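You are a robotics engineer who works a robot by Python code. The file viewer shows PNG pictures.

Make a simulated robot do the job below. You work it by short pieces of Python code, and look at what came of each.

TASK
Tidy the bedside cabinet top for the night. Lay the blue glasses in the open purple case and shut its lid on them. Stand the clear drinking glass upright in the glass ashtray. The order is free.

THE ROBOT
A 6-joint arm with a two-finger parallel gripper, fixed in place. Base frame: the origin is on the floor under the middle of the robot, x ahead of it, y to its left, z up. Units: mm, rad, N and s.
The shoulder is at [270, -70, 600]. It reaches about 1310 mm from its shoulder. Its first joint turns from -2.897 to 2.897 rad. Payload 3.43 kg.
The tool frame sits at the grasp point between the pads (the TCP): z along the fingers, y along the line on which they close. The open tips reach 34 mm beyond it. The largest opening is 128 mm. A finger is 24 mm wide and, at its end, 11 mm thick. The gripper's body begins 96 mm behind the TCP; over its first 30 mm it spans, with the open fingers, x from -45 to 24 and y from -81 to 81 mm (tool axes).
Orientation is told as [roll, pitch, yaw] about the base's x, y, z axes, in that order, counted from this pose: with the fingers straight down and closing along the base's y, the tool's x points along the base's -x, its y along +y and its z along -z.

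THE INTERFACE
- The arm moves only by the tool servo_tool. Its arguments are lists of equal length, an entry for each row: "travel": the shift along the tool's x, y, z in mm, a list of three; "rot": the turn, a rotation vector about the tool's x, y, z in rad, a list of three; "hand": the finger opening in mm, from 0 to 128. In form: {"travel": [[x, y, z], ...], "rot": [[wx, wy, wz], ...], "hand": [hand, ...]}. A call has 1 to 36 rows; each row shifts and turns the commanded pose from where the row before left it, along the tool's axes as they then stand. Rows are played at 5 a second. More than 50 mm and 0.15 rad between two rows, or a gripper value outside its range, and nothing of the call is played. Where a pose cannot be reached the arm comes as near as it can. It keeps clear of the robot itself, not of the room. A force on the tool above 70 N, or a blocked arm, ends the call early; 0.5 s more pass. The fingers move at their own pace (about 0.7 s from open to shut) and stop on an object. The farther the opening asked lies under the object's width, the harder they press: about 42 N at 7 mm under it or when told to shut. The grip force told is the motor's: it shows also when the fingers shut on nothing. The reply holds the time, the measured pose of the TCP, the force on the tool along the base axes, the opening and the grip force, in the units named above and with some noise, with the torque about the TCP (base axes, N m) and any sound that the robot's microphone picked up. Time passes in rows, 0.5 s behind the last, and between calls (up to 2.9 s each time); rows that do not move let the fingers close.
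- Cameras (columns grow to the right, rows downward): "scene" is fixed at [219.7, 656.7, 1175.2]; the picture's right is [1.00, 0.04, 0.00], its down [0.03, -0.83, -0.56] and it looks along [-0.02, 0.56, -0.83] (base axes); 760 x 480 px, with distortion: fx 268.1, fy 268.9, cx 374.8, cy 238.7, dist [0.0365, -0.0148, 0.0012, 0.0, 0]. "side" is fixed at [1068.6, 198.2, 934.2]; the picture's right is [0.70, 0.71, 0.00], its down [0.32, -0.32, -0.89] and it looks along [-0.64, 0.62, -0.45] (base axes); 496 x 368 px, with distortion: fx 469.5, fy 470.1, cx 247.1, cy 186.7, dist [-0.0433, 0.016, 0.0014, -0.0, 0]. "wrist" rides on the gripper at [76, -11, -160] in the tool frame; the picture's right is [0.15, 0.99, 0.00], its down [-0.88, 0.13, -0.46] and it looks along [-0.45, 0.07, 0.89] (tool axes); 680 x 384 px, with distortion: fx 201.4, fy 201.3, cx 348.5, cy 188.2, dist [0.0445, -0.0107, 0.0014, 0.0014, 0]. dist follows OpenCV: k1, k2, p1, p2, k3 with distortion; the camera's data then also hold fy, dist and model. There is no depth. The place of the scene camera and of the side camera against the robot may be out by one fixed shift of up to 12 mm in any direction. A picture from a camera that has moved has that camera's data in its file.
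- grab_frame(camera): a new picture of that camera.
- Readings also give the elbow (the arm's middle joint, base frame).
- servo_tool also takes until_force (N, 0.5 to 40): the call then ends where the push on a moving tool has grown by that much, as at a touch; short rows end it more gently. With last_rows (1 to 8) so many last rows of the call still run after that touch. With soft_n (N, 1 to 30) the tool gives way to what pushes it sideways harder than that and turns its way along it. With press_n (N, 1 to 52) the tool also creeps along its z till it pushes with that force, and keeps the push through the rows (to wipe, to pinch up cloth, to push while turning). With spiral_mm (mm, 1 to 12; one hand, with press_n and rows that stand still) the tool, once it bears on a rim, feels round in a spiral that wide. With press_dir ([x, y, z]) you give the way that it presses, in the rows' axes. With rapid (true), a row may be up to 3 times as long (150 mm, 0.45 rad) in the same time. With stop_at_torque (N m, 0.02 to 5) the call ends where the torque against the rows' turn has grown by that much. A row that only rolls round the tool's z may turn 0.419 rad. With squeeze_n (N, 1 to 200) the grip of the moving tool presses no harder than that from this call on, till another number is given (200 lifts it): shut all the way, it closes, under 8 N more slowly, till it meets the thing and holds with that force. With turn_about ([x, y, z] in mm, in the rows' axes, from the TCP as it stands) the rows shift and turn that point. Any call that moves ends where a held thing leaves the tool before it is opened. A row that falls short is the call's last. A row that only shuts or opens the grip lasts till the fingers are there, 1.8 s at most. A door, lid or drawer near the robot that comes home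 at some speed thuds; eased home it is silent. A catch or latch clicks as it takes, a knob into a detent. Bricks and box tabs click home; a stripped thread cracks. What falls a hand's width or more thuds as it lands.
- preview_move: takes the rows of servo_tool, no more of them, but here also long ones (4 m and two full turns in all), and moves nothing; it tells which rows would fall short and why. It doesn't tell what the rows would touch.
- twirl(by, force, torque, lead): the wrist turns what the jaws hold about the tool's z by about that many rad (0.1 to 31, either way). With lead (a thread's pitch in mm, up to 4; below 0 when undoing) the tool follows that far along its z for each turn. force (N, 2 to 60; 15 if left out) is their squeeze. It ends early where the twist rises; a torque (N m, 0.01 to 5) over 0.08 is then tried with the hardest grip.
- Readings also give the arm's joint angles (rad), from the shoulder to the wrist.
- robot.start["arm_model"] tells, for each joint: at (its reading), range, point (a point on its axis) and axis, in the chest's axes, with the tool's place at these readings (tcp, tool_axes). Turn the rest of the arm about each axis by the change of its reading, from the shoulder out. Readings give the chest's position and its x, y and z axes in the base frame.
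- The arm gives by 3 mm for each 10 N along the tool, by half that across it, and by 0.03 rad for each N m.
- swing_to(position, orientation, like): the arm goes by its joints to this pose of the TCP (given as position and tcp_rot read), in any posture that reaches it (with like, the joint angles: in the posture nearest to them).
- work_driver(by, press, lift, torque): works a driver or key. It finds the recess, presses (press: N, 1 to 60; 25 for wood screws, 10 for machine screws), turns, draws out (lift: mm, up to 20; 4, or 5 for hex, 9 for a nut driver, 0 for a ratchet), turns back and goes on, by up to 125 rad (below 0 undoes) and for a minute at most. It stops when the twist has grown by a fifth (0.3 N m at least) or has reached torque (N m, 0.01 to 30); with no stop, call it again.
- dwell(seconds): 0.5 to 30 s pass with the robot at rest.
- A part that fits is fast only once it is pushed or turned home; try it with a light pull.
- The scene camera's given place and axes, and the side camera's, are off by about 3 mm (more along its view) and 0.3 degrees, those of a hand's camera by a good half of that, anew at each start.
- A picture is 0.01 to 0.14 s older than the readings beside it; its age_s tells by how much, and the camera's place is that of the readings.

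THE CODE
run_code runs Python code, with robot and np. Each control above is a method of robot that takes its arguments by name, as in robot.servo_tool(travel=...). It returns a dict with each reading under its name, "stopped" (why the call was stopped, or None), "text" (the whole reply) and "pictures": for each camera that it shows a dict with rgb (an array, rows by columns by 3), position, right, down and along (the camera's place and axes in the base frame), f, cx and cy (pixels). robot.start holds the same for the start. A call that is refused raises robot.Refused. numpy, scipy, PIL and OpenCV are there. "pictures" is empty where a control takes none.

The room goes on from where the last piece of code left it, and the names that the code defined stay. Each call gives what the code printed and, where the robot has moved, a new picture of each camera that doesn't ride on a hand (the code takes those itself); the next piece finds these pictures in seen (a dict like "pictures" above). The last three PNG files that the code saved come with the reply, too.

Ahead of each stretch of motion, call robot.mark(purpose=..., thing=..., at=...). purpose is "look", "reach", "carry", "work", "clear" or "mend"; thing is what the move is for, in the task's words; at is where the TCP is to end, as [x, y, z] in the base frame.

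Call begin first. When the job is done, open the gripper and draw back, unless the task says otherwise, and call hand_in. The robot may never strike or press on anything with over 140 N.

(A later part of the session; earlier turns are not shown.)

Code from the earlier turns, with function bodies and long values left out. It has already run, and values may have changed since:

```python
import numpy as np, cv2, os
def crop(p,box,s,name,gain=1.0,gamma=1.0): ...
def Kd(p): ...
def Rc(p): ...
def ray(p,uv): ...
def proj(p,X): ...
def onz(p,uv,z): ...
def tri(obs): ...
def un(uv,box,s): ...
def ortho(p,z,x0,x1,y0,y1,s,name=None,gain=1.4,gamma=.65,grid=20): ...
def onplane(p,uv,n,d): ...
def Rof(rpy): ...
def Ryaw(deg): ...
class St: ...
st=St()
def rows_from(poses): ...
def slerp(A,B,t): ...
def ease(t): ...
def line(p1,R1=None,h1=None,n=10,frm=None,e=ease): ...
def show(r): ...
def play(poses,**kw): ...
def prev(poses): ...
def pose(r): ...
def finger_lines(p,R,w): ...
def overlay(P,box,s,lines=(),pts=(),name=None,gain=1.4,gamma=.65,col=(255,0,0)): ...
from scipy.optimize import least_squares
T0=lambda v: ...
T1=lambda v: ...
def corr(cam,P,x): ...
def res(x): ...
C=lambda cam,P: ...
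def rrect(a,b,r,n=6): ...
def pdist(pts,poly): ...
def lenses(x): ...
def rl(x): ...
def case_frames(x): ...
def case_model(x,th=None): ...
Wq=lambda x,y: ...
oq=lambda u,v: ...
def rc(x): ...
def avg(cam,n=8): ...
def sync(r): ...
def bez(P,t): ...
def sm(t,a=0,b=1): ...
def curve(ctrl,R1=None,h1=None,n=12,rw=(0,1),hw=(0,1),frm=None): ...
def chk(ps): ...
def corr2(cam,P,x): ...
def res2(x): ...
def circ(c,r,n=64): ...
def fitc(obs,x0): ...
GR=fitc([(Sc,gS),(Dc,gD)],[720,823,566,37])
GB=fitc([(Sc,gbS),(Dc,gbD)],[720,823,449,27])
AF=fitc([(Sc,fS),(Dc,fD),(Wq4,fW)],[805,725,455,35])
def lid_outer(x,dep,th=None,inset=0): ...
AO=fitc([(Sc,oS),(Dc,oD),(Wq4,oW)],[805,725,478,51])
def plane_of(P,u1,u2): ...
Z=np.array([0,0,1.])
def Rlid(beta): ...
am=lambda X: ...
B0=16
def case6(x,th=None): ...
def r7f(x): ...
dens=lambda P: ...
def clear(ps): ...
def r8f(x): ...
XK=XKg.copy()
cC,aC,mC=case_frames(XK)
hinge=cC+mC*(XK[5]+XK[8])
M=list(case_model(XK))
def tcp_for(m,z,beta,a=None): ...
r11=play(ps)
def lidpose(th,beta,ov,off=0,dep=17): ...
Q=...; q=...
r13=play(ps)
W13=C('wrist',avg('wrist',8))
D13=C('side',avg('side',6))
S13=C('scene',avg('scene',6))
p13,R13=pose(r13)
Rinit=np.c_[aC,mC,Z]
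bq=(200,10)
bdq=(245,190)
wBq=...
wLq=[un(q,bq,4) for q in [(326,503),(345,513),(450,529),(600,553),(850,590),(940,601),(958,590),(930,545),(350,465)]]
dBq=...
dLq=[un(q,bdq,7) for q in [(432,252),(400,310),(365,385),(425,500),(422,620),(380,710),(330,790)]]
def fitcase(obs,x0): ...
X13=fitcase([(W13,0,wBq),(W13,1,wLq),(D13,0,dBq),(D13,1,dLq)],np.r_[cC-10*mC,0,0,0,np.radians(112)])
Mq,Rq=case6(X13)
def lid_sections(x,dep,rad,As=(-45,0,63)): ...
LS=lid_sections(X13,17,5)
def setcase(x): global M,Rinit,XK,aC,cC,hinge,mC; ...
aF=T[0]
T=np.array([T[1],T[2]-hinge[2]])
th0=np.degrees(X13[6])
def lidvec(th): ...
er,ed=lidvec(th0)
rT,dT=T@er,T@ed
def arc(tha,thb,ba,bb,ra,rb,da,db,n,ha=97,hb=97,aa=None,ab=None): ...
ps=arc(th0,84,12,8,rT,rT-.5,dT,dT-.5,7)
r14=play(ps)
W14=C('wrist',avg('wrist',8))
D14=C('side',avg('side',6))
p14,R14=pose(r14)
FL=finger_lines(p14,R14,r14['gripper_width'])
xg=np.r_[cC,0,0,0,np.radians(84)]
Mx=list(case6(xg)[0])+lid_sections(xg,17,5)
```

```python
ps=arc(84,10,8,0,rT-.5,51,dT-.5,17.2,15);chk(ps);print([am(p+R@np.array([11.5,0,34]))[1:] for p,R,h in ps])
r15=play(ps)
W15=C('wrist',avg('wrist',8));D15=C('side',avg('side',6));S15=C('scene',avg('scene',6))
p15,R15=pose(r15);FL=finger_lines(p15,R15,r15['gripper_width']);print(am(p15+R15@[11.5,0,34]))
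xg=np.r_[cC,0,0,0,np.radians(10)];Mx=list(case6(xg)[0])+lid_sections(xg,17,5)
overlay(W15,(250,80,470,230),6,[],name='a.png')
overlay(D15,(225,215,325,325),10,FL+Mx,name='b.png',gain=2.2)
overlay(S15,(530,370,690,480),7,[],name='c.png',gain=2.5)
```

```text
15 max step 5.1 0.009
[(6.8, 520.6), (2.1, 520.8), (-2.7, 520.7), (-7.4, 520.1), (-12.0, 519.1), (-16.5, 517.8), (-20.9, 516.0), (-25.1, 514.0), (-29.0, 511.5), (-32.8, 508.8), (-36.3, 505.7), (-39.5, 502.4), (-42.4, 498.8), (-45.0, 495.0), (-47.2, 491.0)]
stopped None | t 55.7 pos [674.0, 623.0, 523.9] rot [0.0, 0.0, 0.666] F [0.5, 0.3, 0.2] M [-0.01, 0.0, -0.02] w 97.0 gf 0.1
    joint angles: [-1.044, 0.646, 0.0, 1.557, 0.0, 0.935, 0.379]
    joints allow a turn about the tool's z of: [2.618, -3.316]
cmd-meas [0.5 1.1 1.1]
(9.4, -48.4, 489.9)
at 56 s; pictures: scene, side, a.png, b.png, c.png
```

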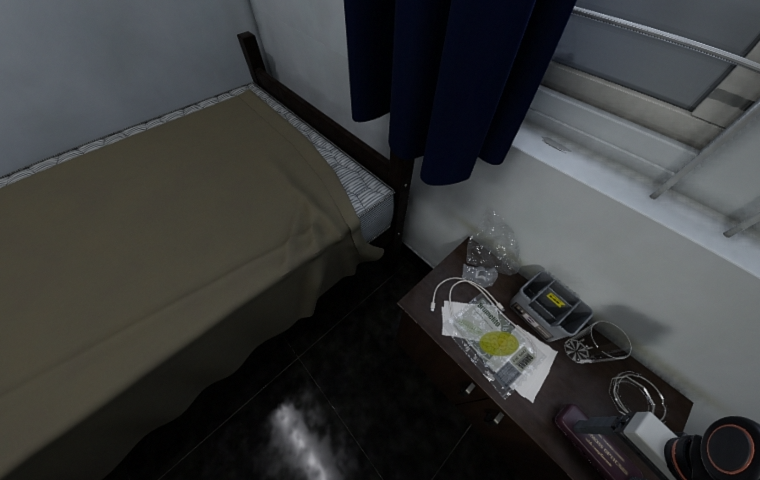

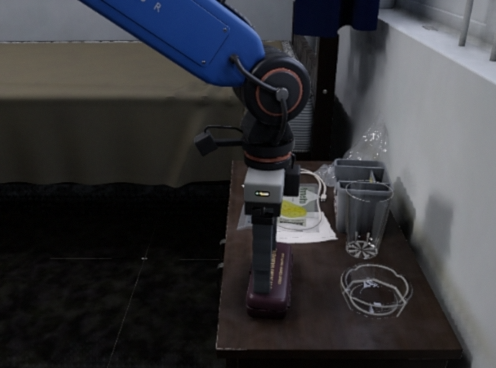

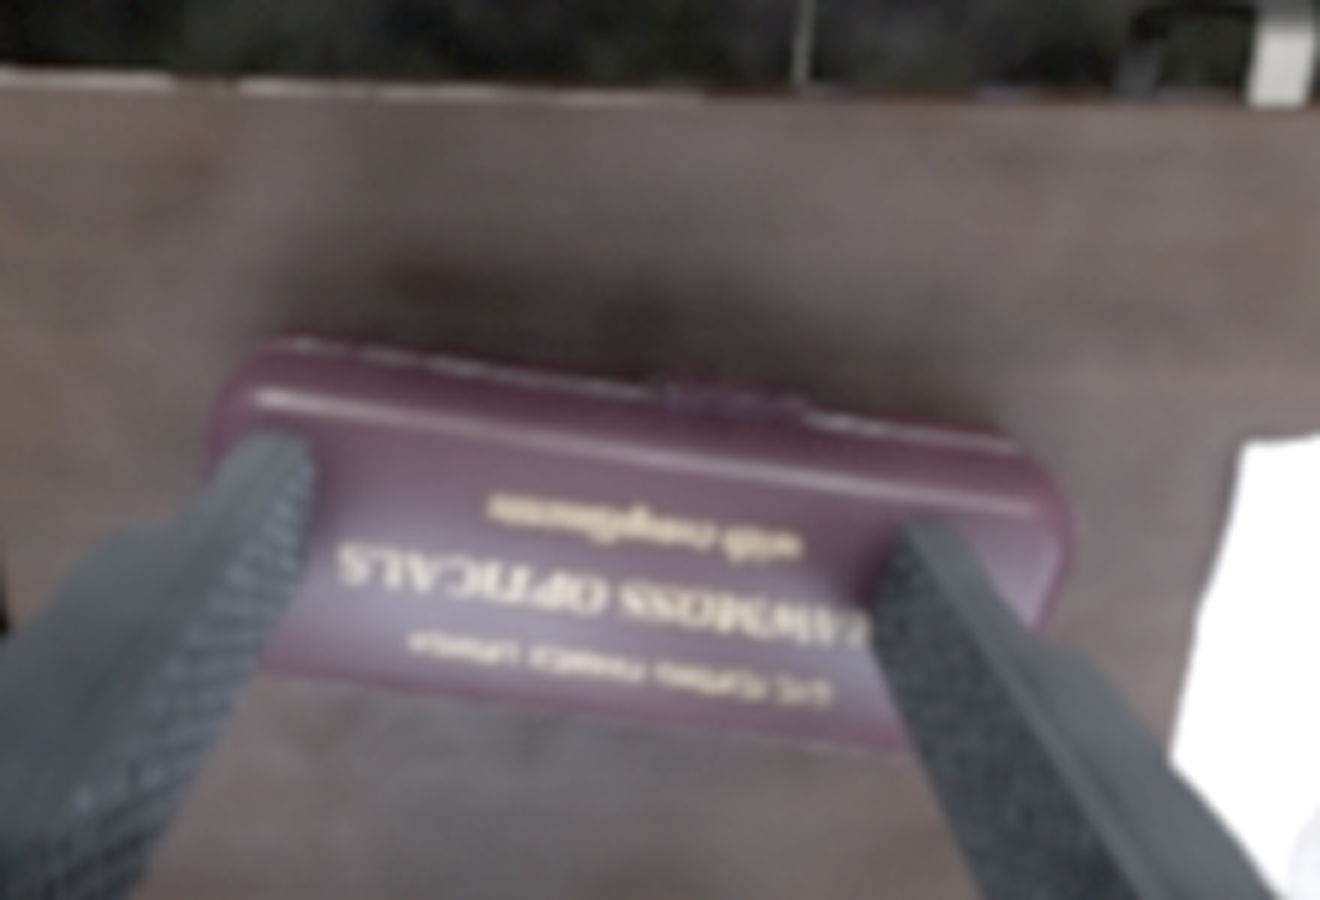

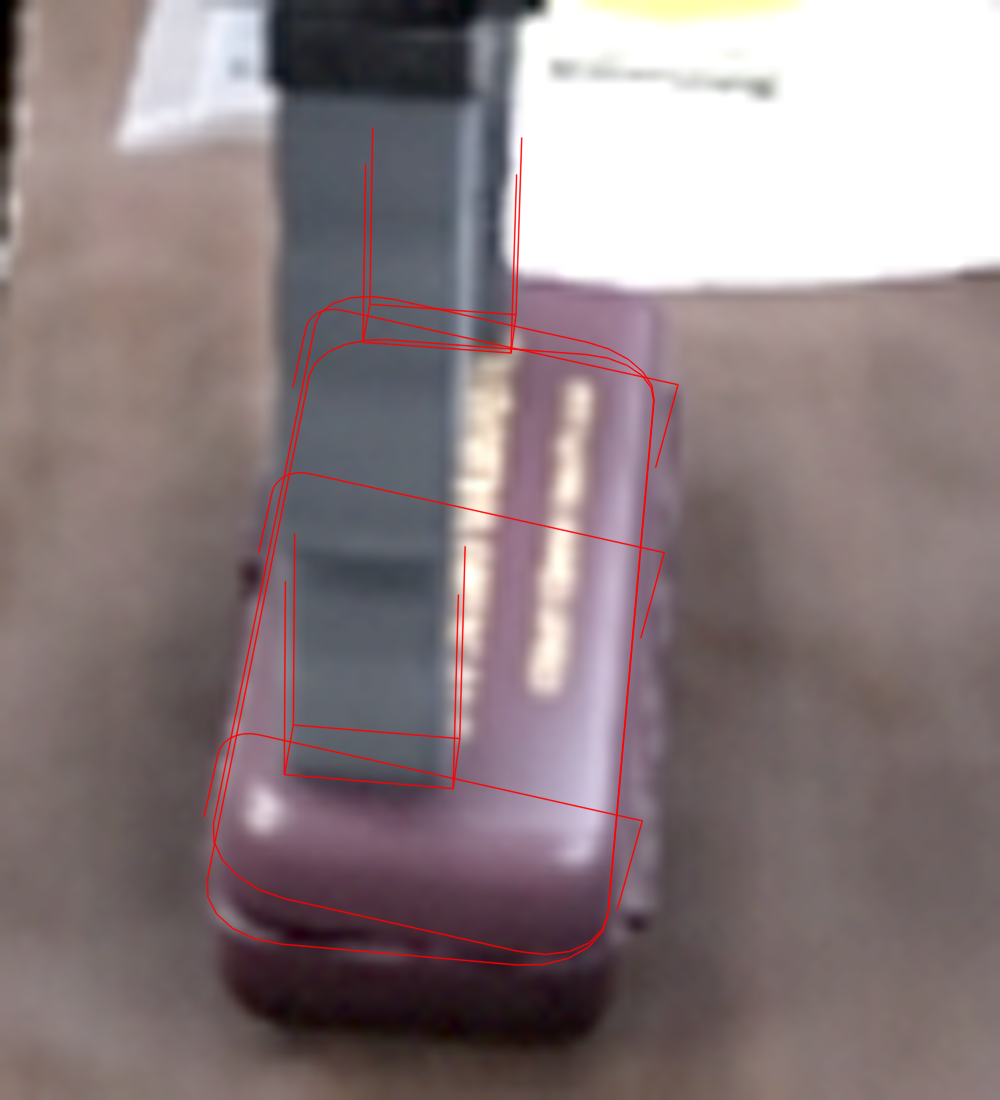

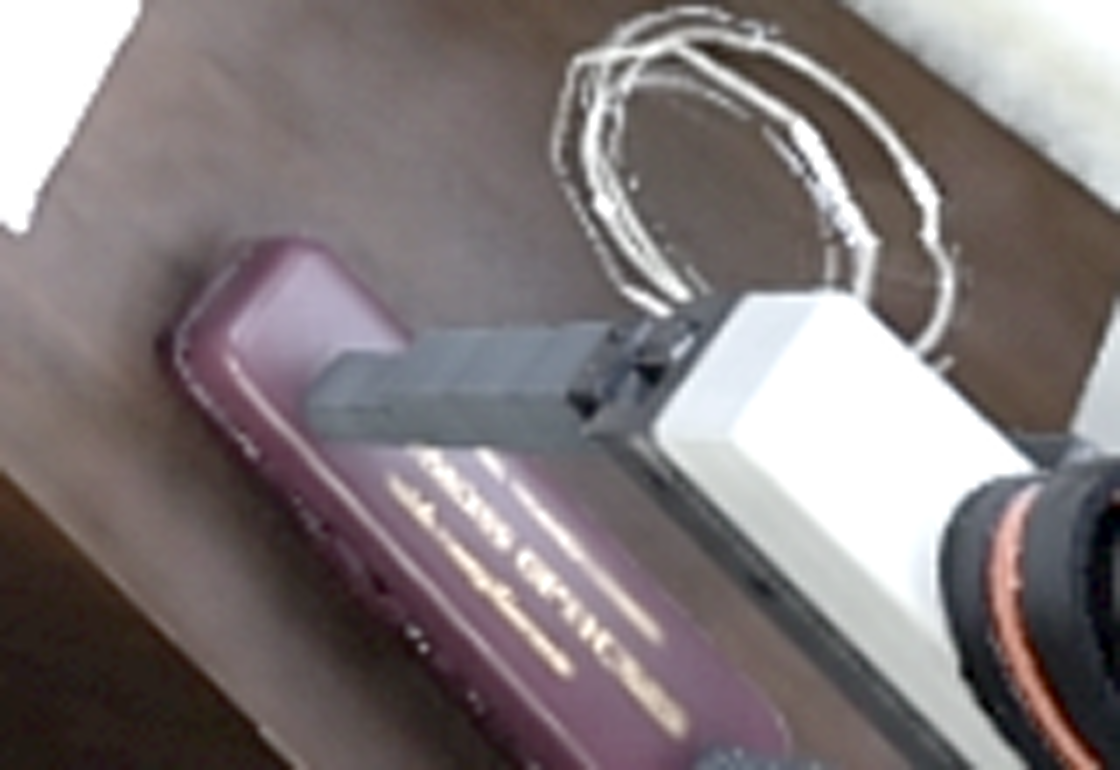

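```python
q,Q=tcp_for(-51,22,0,5);ps=[(q,Q,97)]
q2,_=tcp_for(-52,10,0,4);ps+=line(q2,Q,97,n=8,frm=ps[-1],e=lambda t:t);ps+=[ps[-1]]*2
r16=play(ps,until_force=12)
W16=C('wrist',avg('wrist',8));D16=C('side',avg('side',6));S16=C('scene',avg('scene',6))
p16,R16=pose(r16);print(am(p16+R16@[11.5,0,34]))
overlay(W16,(250,80,470,230),6,[],name='a.png')
overlay(D16,(225,215,325,325),10,[],name='b.png',gain=2.2)
```

```text
stopped stopped in row 6: the force on the tool changed by as much as was asked; the commanded pose now lies on the row's line, as far along as the tool got | t 57.6 pos [669.4, 623.9, 519.6] rot [0.0, 0.0, 0.666] F [-1.3, 1.1, 1.3] M [0.03, -0.01, 0.04] w 96.9 gf 0.0
    joint angles: [-1.049, 0.648, 0.0, 1.564, 0.0, 0.929, 0.384]
    joints allow a turn about the tool's z of: [2.618, -3.316]
    heard: thud
    stopped in row 6: the force on the tool changed by as much as was asked; the commanded pose now lies on the row's line, as far along as the tool got
cmd-meas [0. 0. 0.]
(5.8, -51.4, 485.6)
at 58 s; pictures: scene, side, a.png, b.png
```

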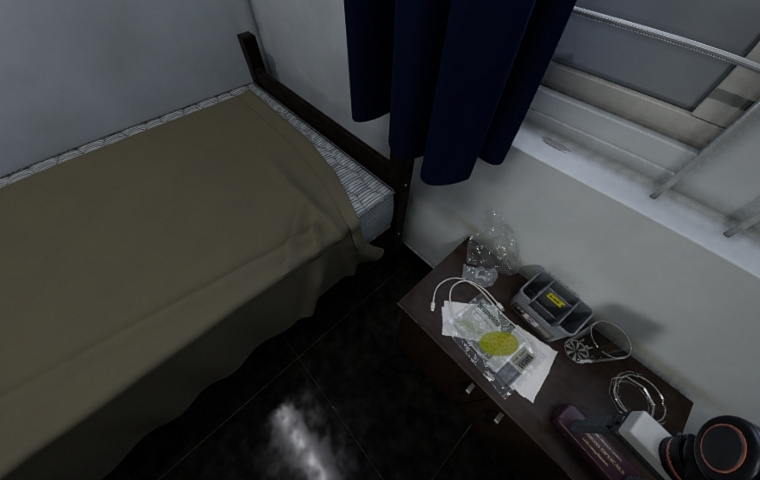

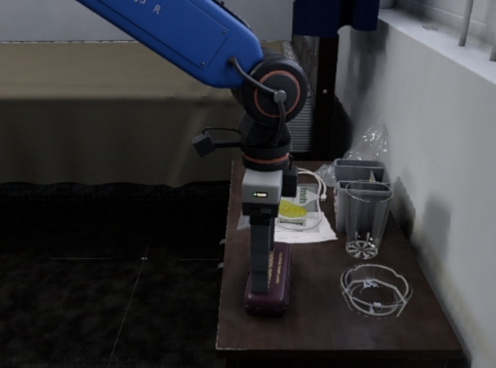

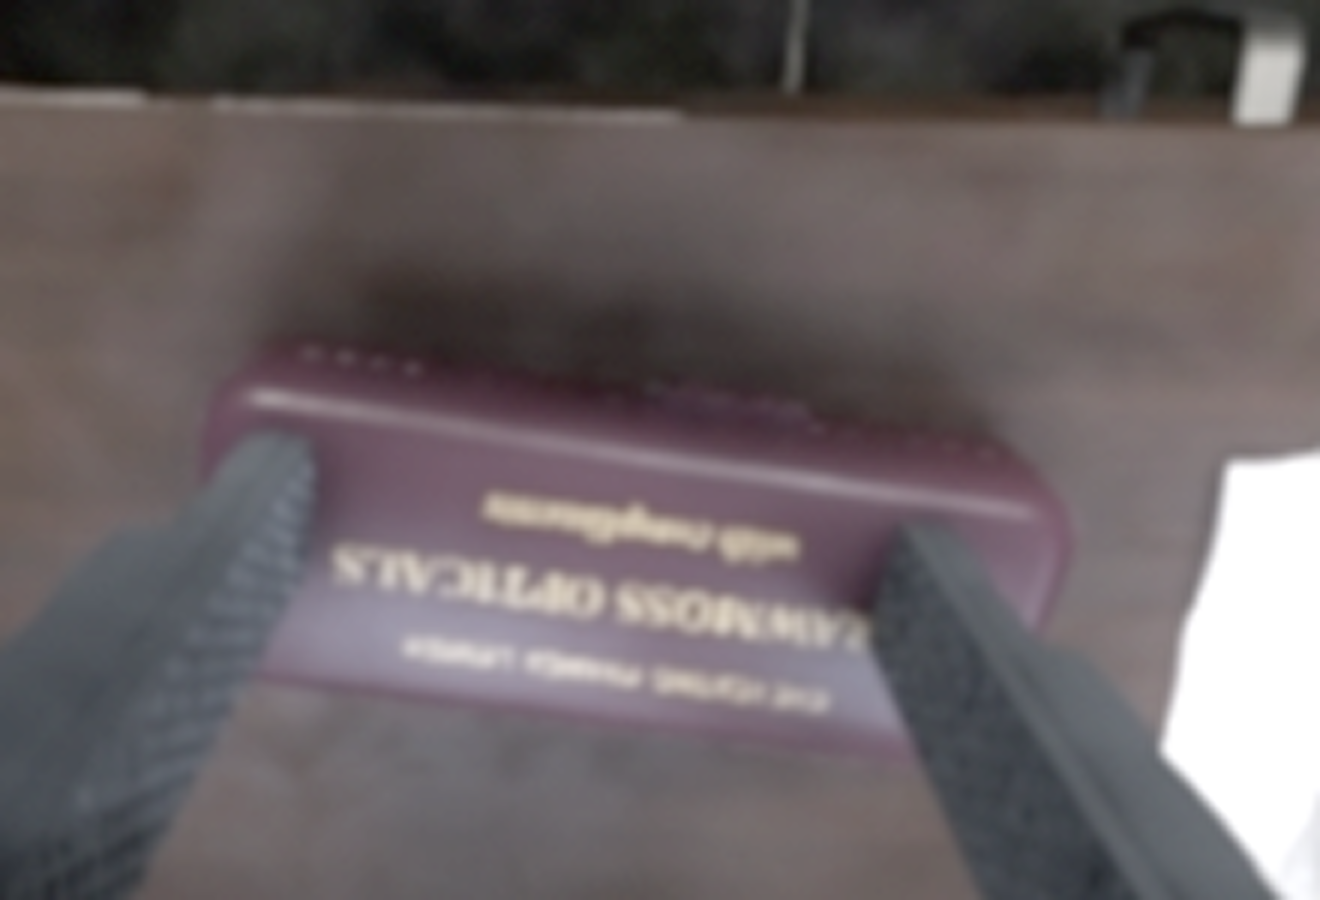

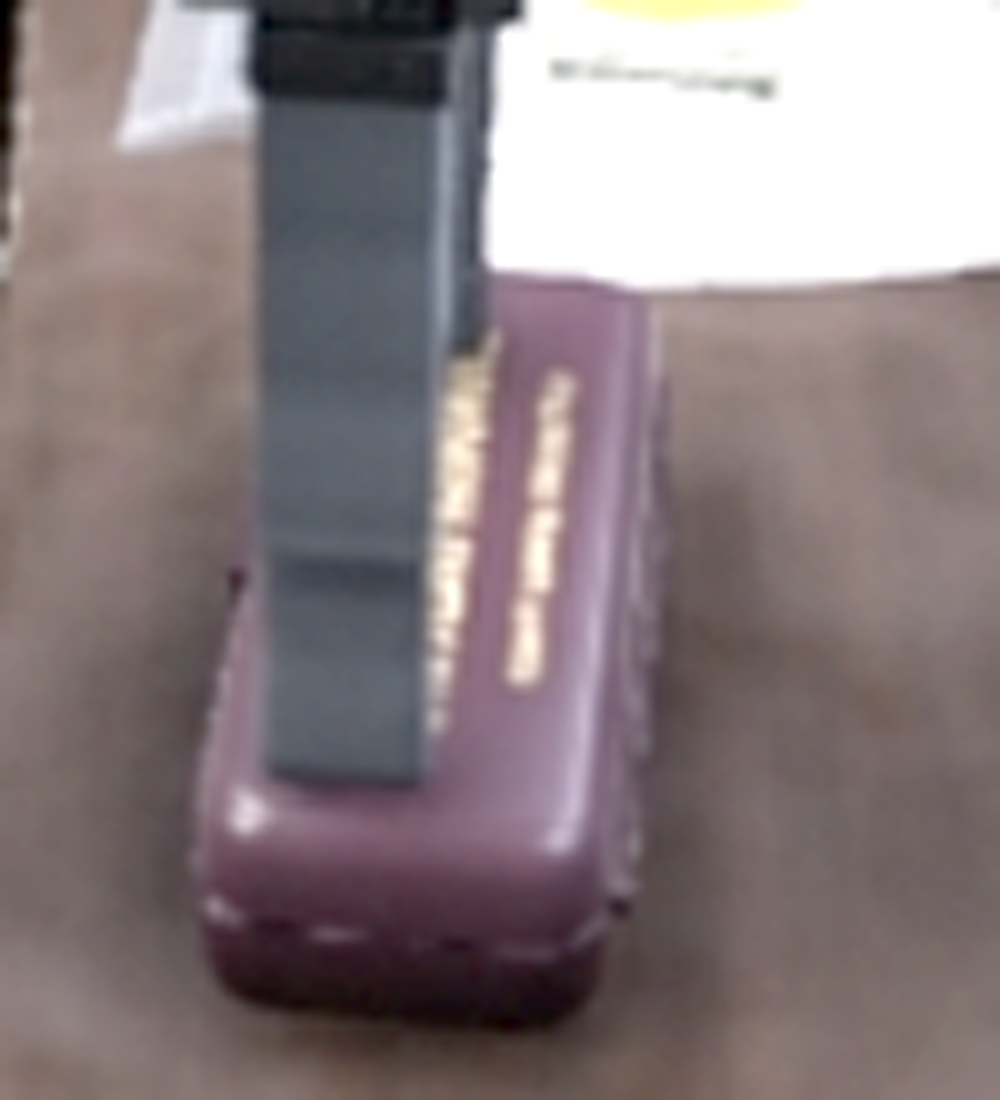

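```python
ps=line(st.p-[0,0,6.5],None,97,n=4);ps+=[ps[-1]]*2
r17=play(ps)
W17=C('wrist',avg('wrist',8));D17=C('side',avg('side',6))
p17,R17=pose(r17);print(am(p17+R17@[11.5,0,34]))
overlay(W17,(250,80,470,230),6,[],name='a.png')
overlay(D17,(225,215,325,325),10,[],name='b.png',gain=2.2)
```

```text
stopped None | t 58.8 pos [669.6, 624.1, 519.3] rot [0.0, -0.003, 0.663] F [1.3, -0.3, 16.5] M [-0.06, -0.01, 0.03] w 96.9 gf 0.0
    mean force: [0.36, -0.6, 17.23]
    joint angles: [-1.051, 0.648, 0.0, 1.564, -0.002, 0.925, 0.386]
    joints allow a turn about the tool's z of: [2.618, -3.316]
cmd-meas [-0.2 -0.2 -6.2]
(5.8, -51.1, 485.3)
at 59 s; pictures: scene, side, a.png, b.png
```

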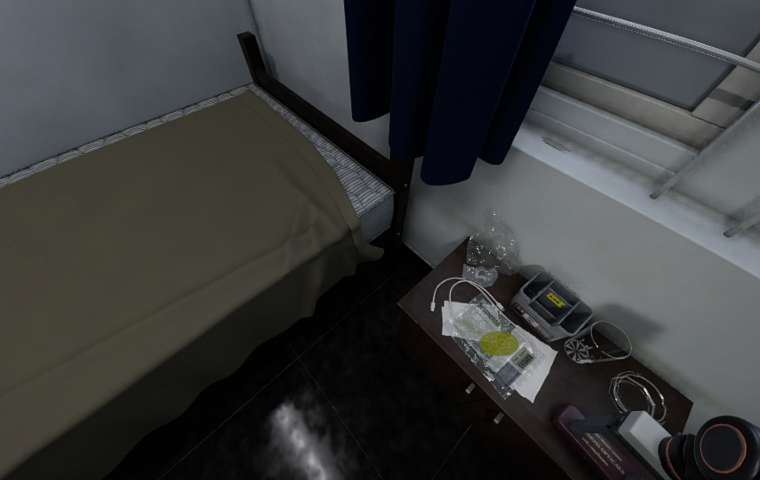

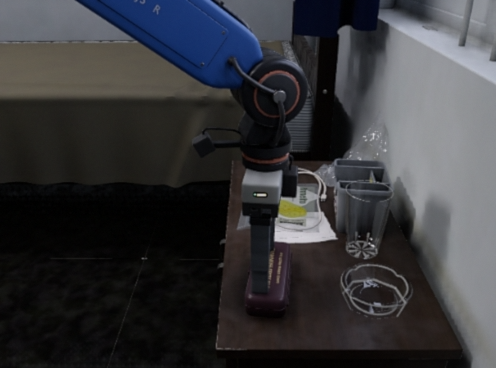

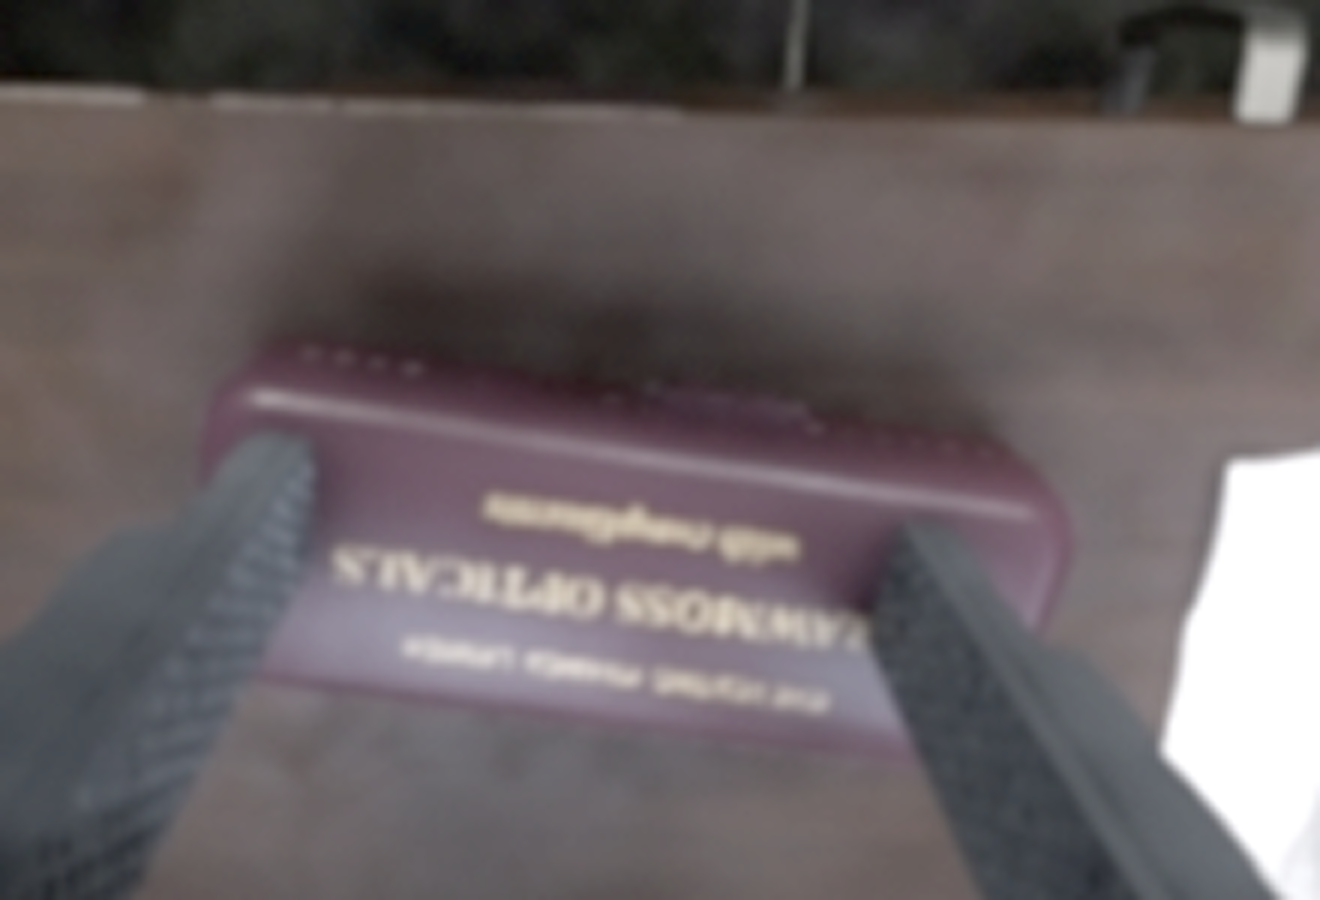

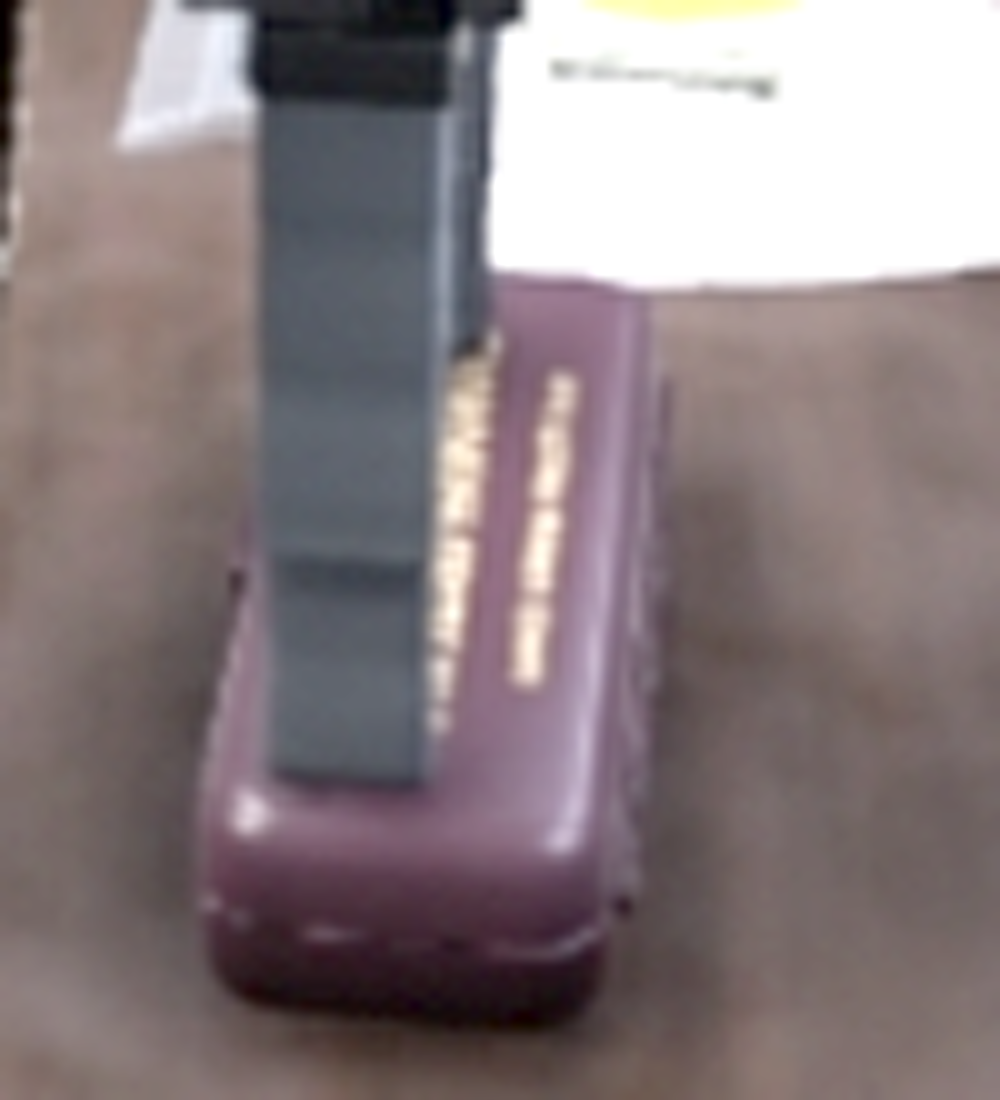

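```python
G=np.array([720.1,822.1]);YG=118
tg=np.array([G[0],G[1],610.])
ps=curve([st.p+[0,0,85],np.array([675,650,650]),np.array([715,805,662]),tg+[0,0,35],tg],Ryaw(YG),100,n=17,rw=(.12,.92));chk(ps)
for p,R,h in ps:
    X=np.array([p+R@[x,s*(h/2+t),34] for x in (-12,0,12) for s in (1,-1) for t in (0,11)])
    print(p,np.maximum(np.linalg.norm(X[:,:2]-G,axis=1)-39,X[:,2]-567).min().round(1),end=' | ')
robot.mark(purpose='reach',thing='clear drinking glass',at=[720.1,822.1,560])
r18=play(ps)
W18=C('wrist',avg('wrist',8));D18=C('side',avg('side',6));S18=C('scene',avg('scene',6))
p18,R18=pose(r18);FL=finger_lines(p18,R18,r18['gripper_width'])
Ls=[circ(x[:3],x[3]) for x in (GR,GB,AO,AF)]
overlay(W18,(200,0,540,250),4,Ls,name='a.png')
overlay(D18,(225,130,425,330),6,FL+Ls,name='b.png',gain=1.8)
overlay(S18,(530,370,690,480),7,[],name='c.png',gain=2.5)
```

```text
17 max step 26.9 0.128
[669.5 624.2 527.3] 124.4 | [669.9 625.9 544.2] 122.8 | [670.8 630.  562.4] 121.7 | [672.7 637.8 580.9] 118.4 | [675.8 650.1 598.3] 111.9 | [680.  667.3 613.7] 101.5 | [685.5 688.8 626.4] 86.6 | [691.7 713.2 635.9] 70.0 | [698.1 738.4 641.9] 47.0 | [704.3 762.3 644.5] 43.5 | [709.7 783.  644. ] 43.0 | [713.9 799.1 640.9] 39.9 | [716.9 810.3 635.8] 34.8 | [718.7 817.1 629.4] 28.4 | [719.7 820.6 622.5] 21.5 | [720.  821.9 615.8] 14.8 | [720.1 822.1 610. ] 11.0 | stopped None | t 62.9 pos [720.0, 822.7, 611.4] rot [0.001, 0.002, 2.06] F [0.2, 0.5, -0.8] M [0.0, 0.03, 0.01] w 104.1 gf 0.1
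    joint angles: [-1.105, 1.007, 0.0, 0.66, 0.0, 1.475, -0.956]
    joints allow a turn about the tool's z of: [3.84, -1.92]
cmd-meas [ 0.1 -0.6 -1.4]
at 63 s; pictures: scene, side, a.png, b.png, c.png
```

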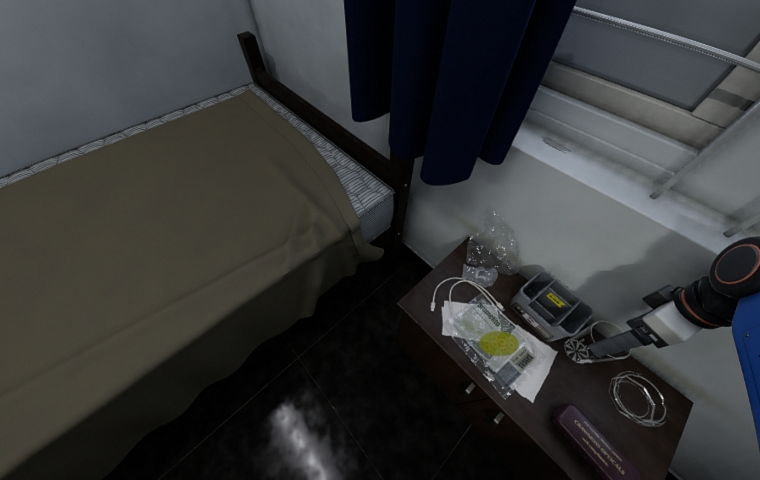

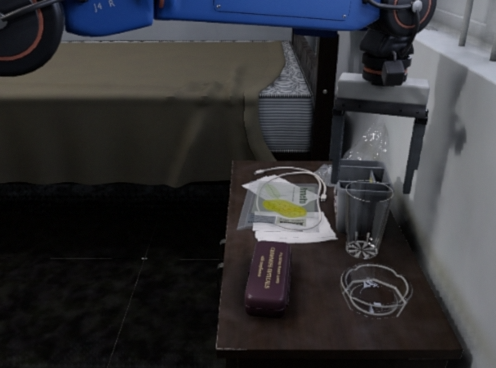

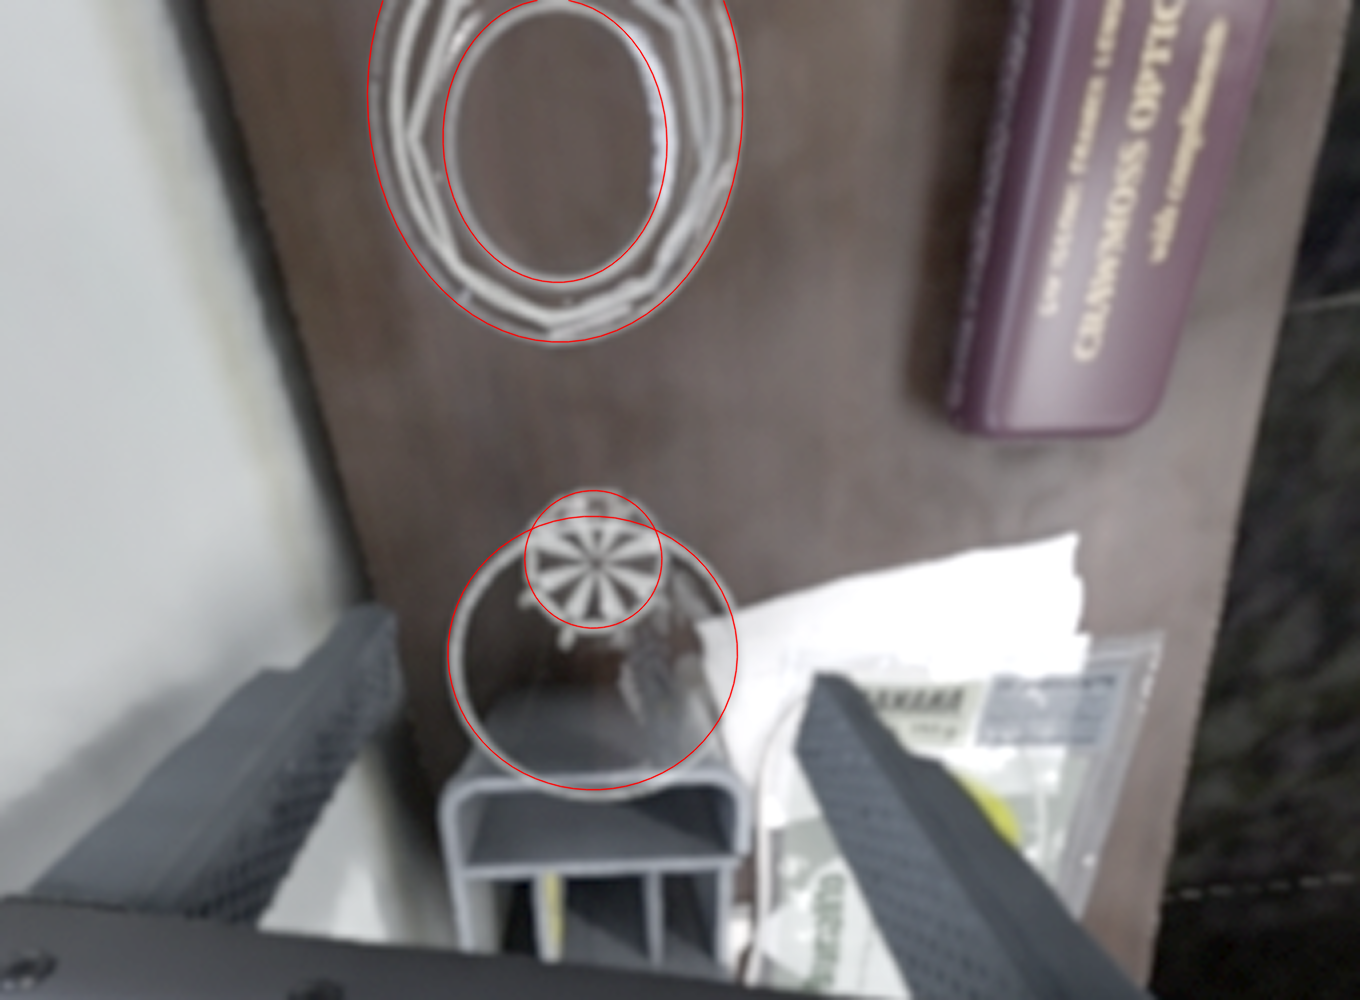

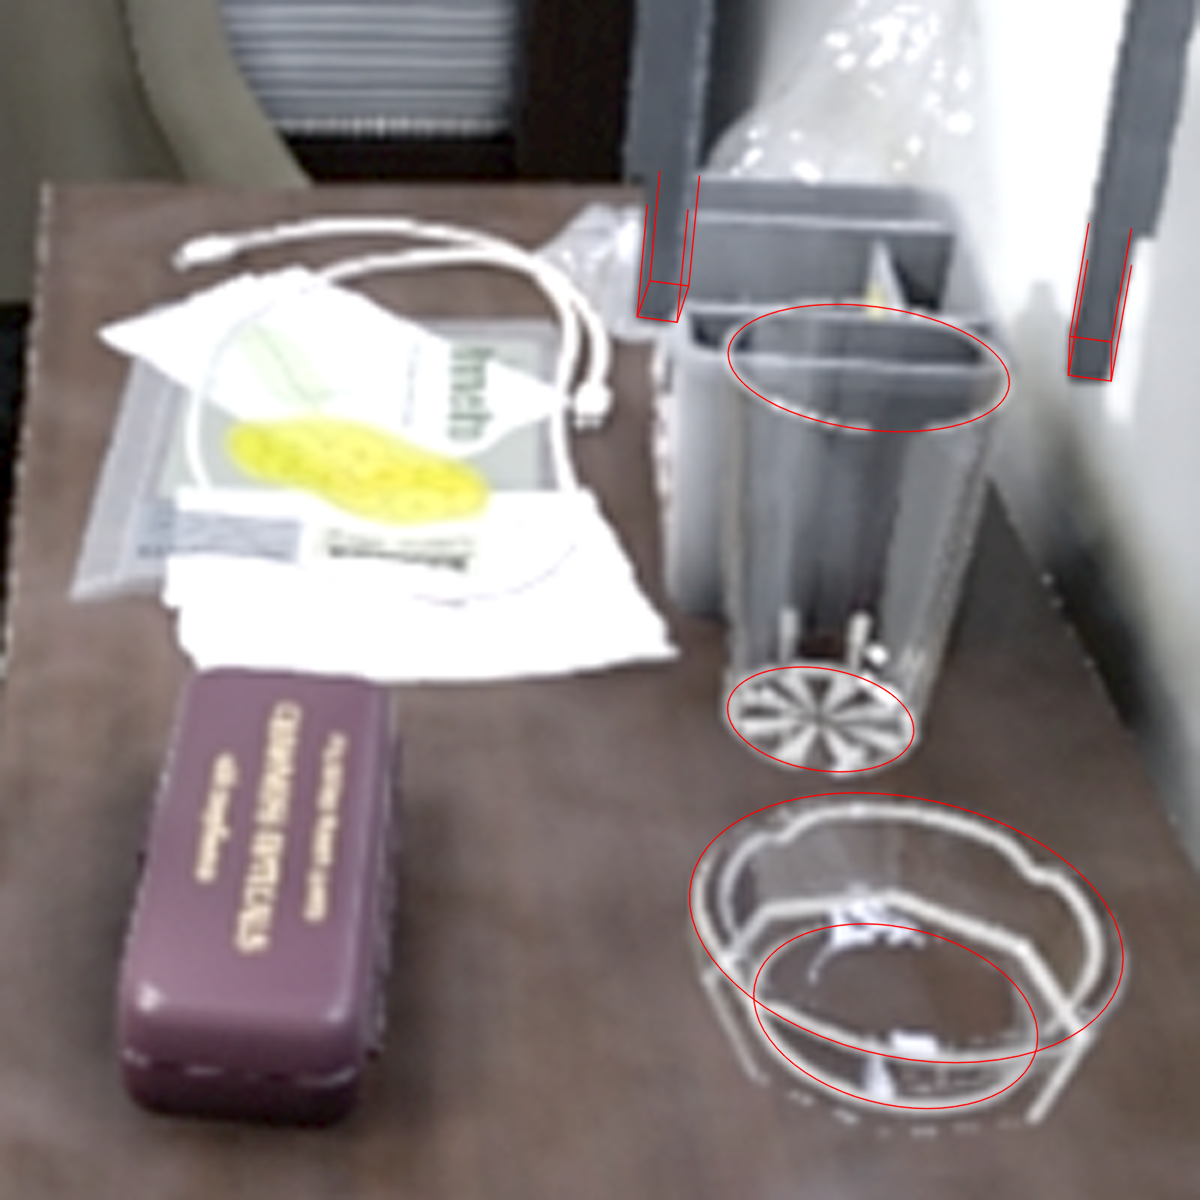

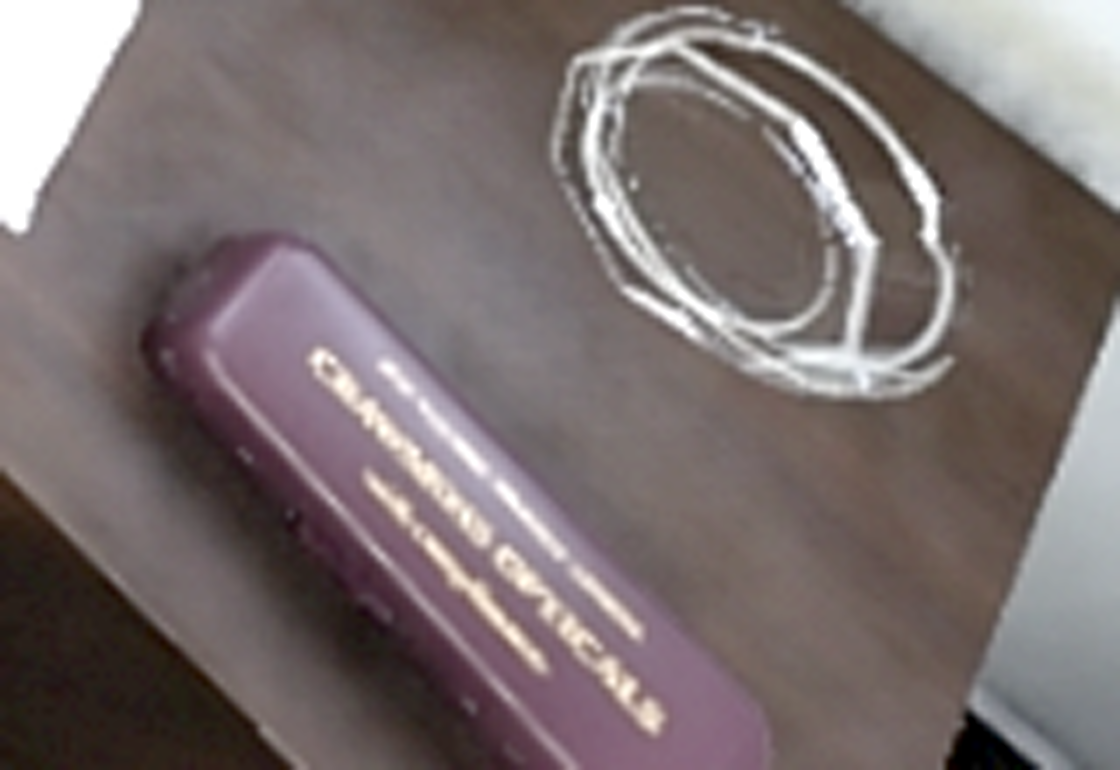

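```python
sync(r18);st.h=100
ps=line([719.8,822.4,562],Ryaw(YG),90,n=7);ps+=[(ps[-1][0],ps[-1][1],90),(ps[-1][0],ps[-1][1],60),(ps[-1][0],ps[-1][1],60),(ps[-1][0],ps[-1][1],60)]
r19=play(ps,squeeze_n=18)
W19=C('wrist',avg('wrist',8));D19=C('side',avg('side',6))
p19,R19=pose(r19);FL=finger_lines(p19,R19,r19['gripper_width'])
overlay(W19,(200,0,540,250),4,Ls,name='a.png')
overlay(D19,(305,130,445,330),5,FL+Ls,name='b.png',gain=1.5)
```

```text
stopped None | t 67.3 pos [719.8, 822.2, 561.7] rot [-0.003, 0.0, 2.062] F [0.5, 0.3, 1.5] M [0.07, -0.02, 0.01] w 76.5 gf 17.5
    mean force: [0.0, 0.09, 0.1]
    joint angles: [-1.105, 1.009, 0.0, 0.757, -0.002, 1.367, -0.956]
    joints allow a turn about the tool's z of: [3.84, -1.92]
cmd-meas [0.  0.2 0.3]
at 67 s; pictures: scene, side, a.png, b.png
```

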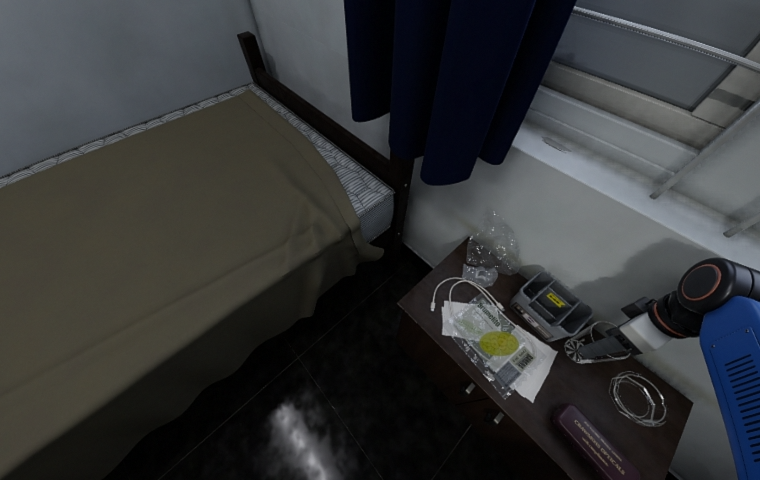

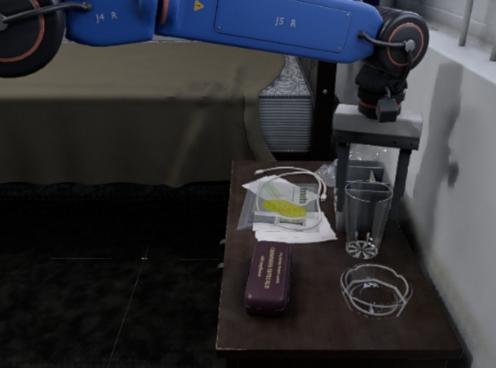

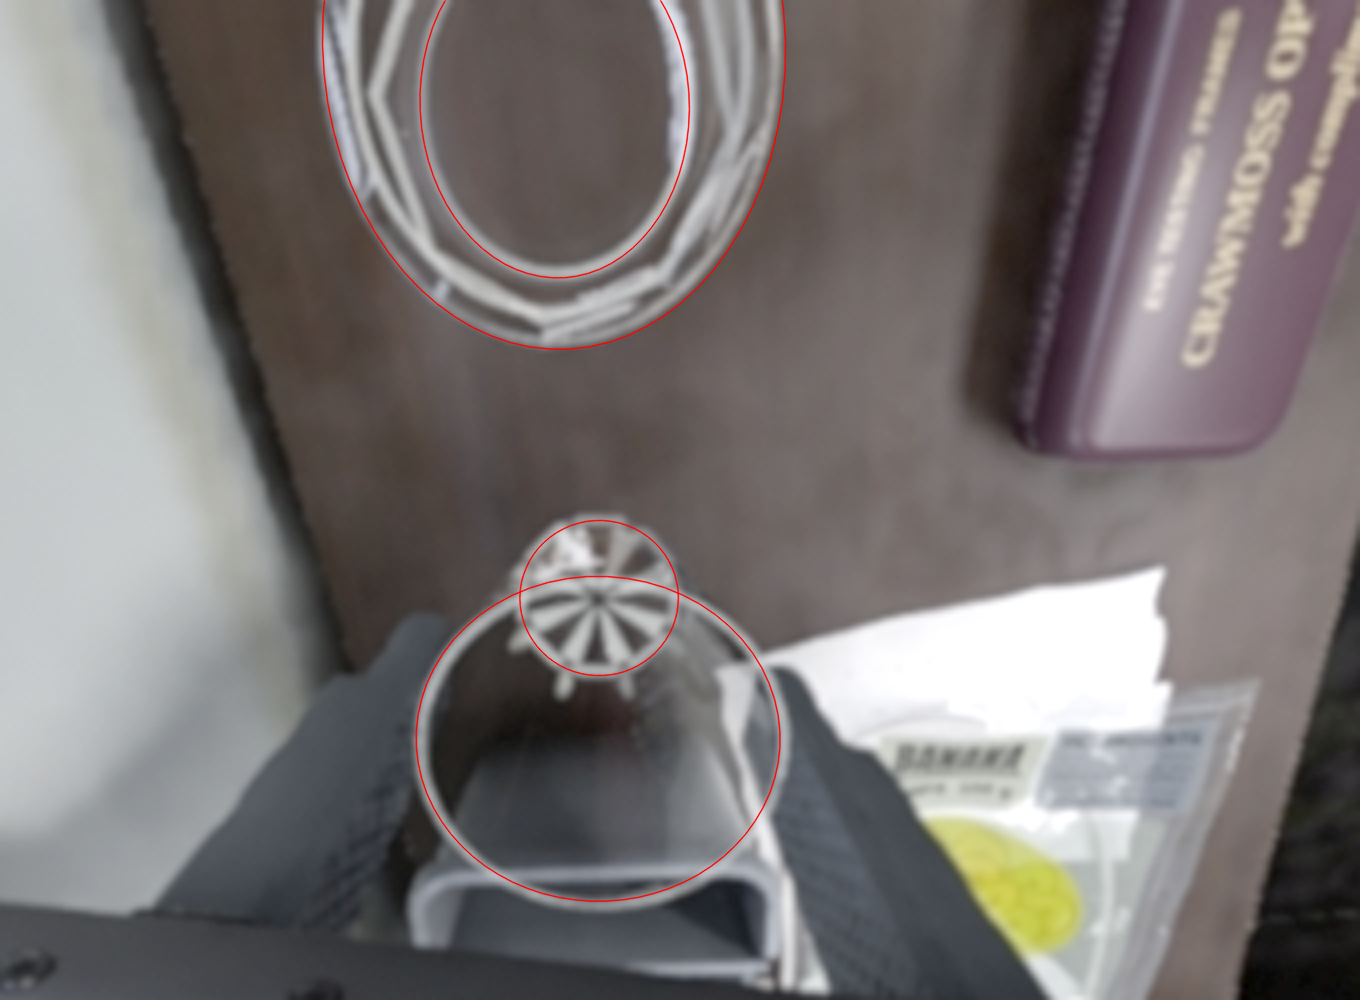

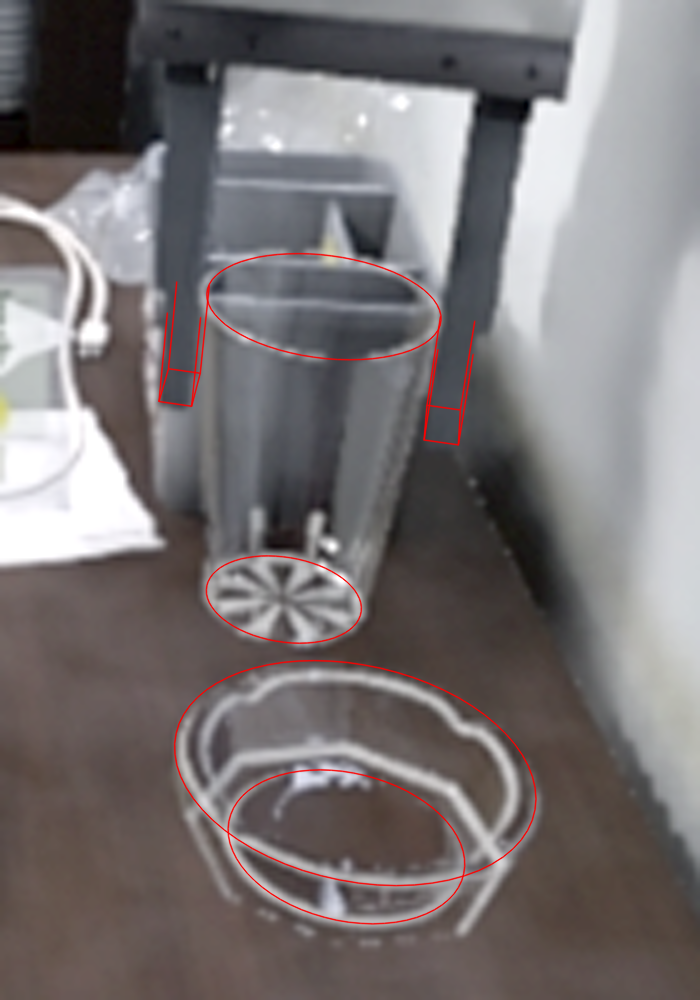

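```python
A=np.array([805.2,725.3])
tg=np.array([A[0],A[1],562+40.])
ps=curve([st.p+[0,0,55],st.p+[10,-11,70],tg+[0,0,35],tg],None,60,n=14);chk(ps)
print([(round(float(np.linalg.norm(p[:2]-A))),round(float(p[2]-115))) for p,R,h in ps])
robot.mark(purpose='carry',thing='clear drinking glass',at=[805.2,725.3,569])
r20=play(ps)
W20=C('wrist',avg('wrist',8));D20=C('side',avg('side',6));S20=C('scene',avg('scene',6))
p20,R20=pose(r20);dp=p20-p19
Ls2=[circ(GR[:3]+dp,GR[3]),circ(GB[:3]+dp,GB[3]),circ(AO[:3],AO[3]),circ(AF[:3],AF[3])]
overlay(W20,(260,80,440,250),6,Ls2,name='a.png')
overlay(D20,(320,160,445,330),6,Ls2,name='b.png',gain=1.5)
overlay(S20,(590,330,740,450),7,Ls2,name='c.png',gain=2)
```

```text
14 max step 18.8 0.0
[(129, 456), (128, 467), (126, 477), (120, 488), (112, 497), (99, 504), (83, 508), (65, 511), (46, 511), (29, 508), (15, 504), (6, 499), (1, 493), (0, 487)]
stopped None | t 70.4 pos [804.8, 723.9, 599.8] rot [-0.003, 0.0, 2.062] F [0.4, 0.0, -2.8] M [-0.01, -0.04, 0.02] w 76.5 gf 17.1
    joint angles: [-0.979, 0.881, 0.0, 0.934, 0.0, 1.319, -1.082]
    joints allow a turn about the tool's z of: [4.014, -1.92]
cmd-meas [0.4 1.4 2.2]
at 70 s; pictures: scene, side, a.png, b.png, c.png
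```

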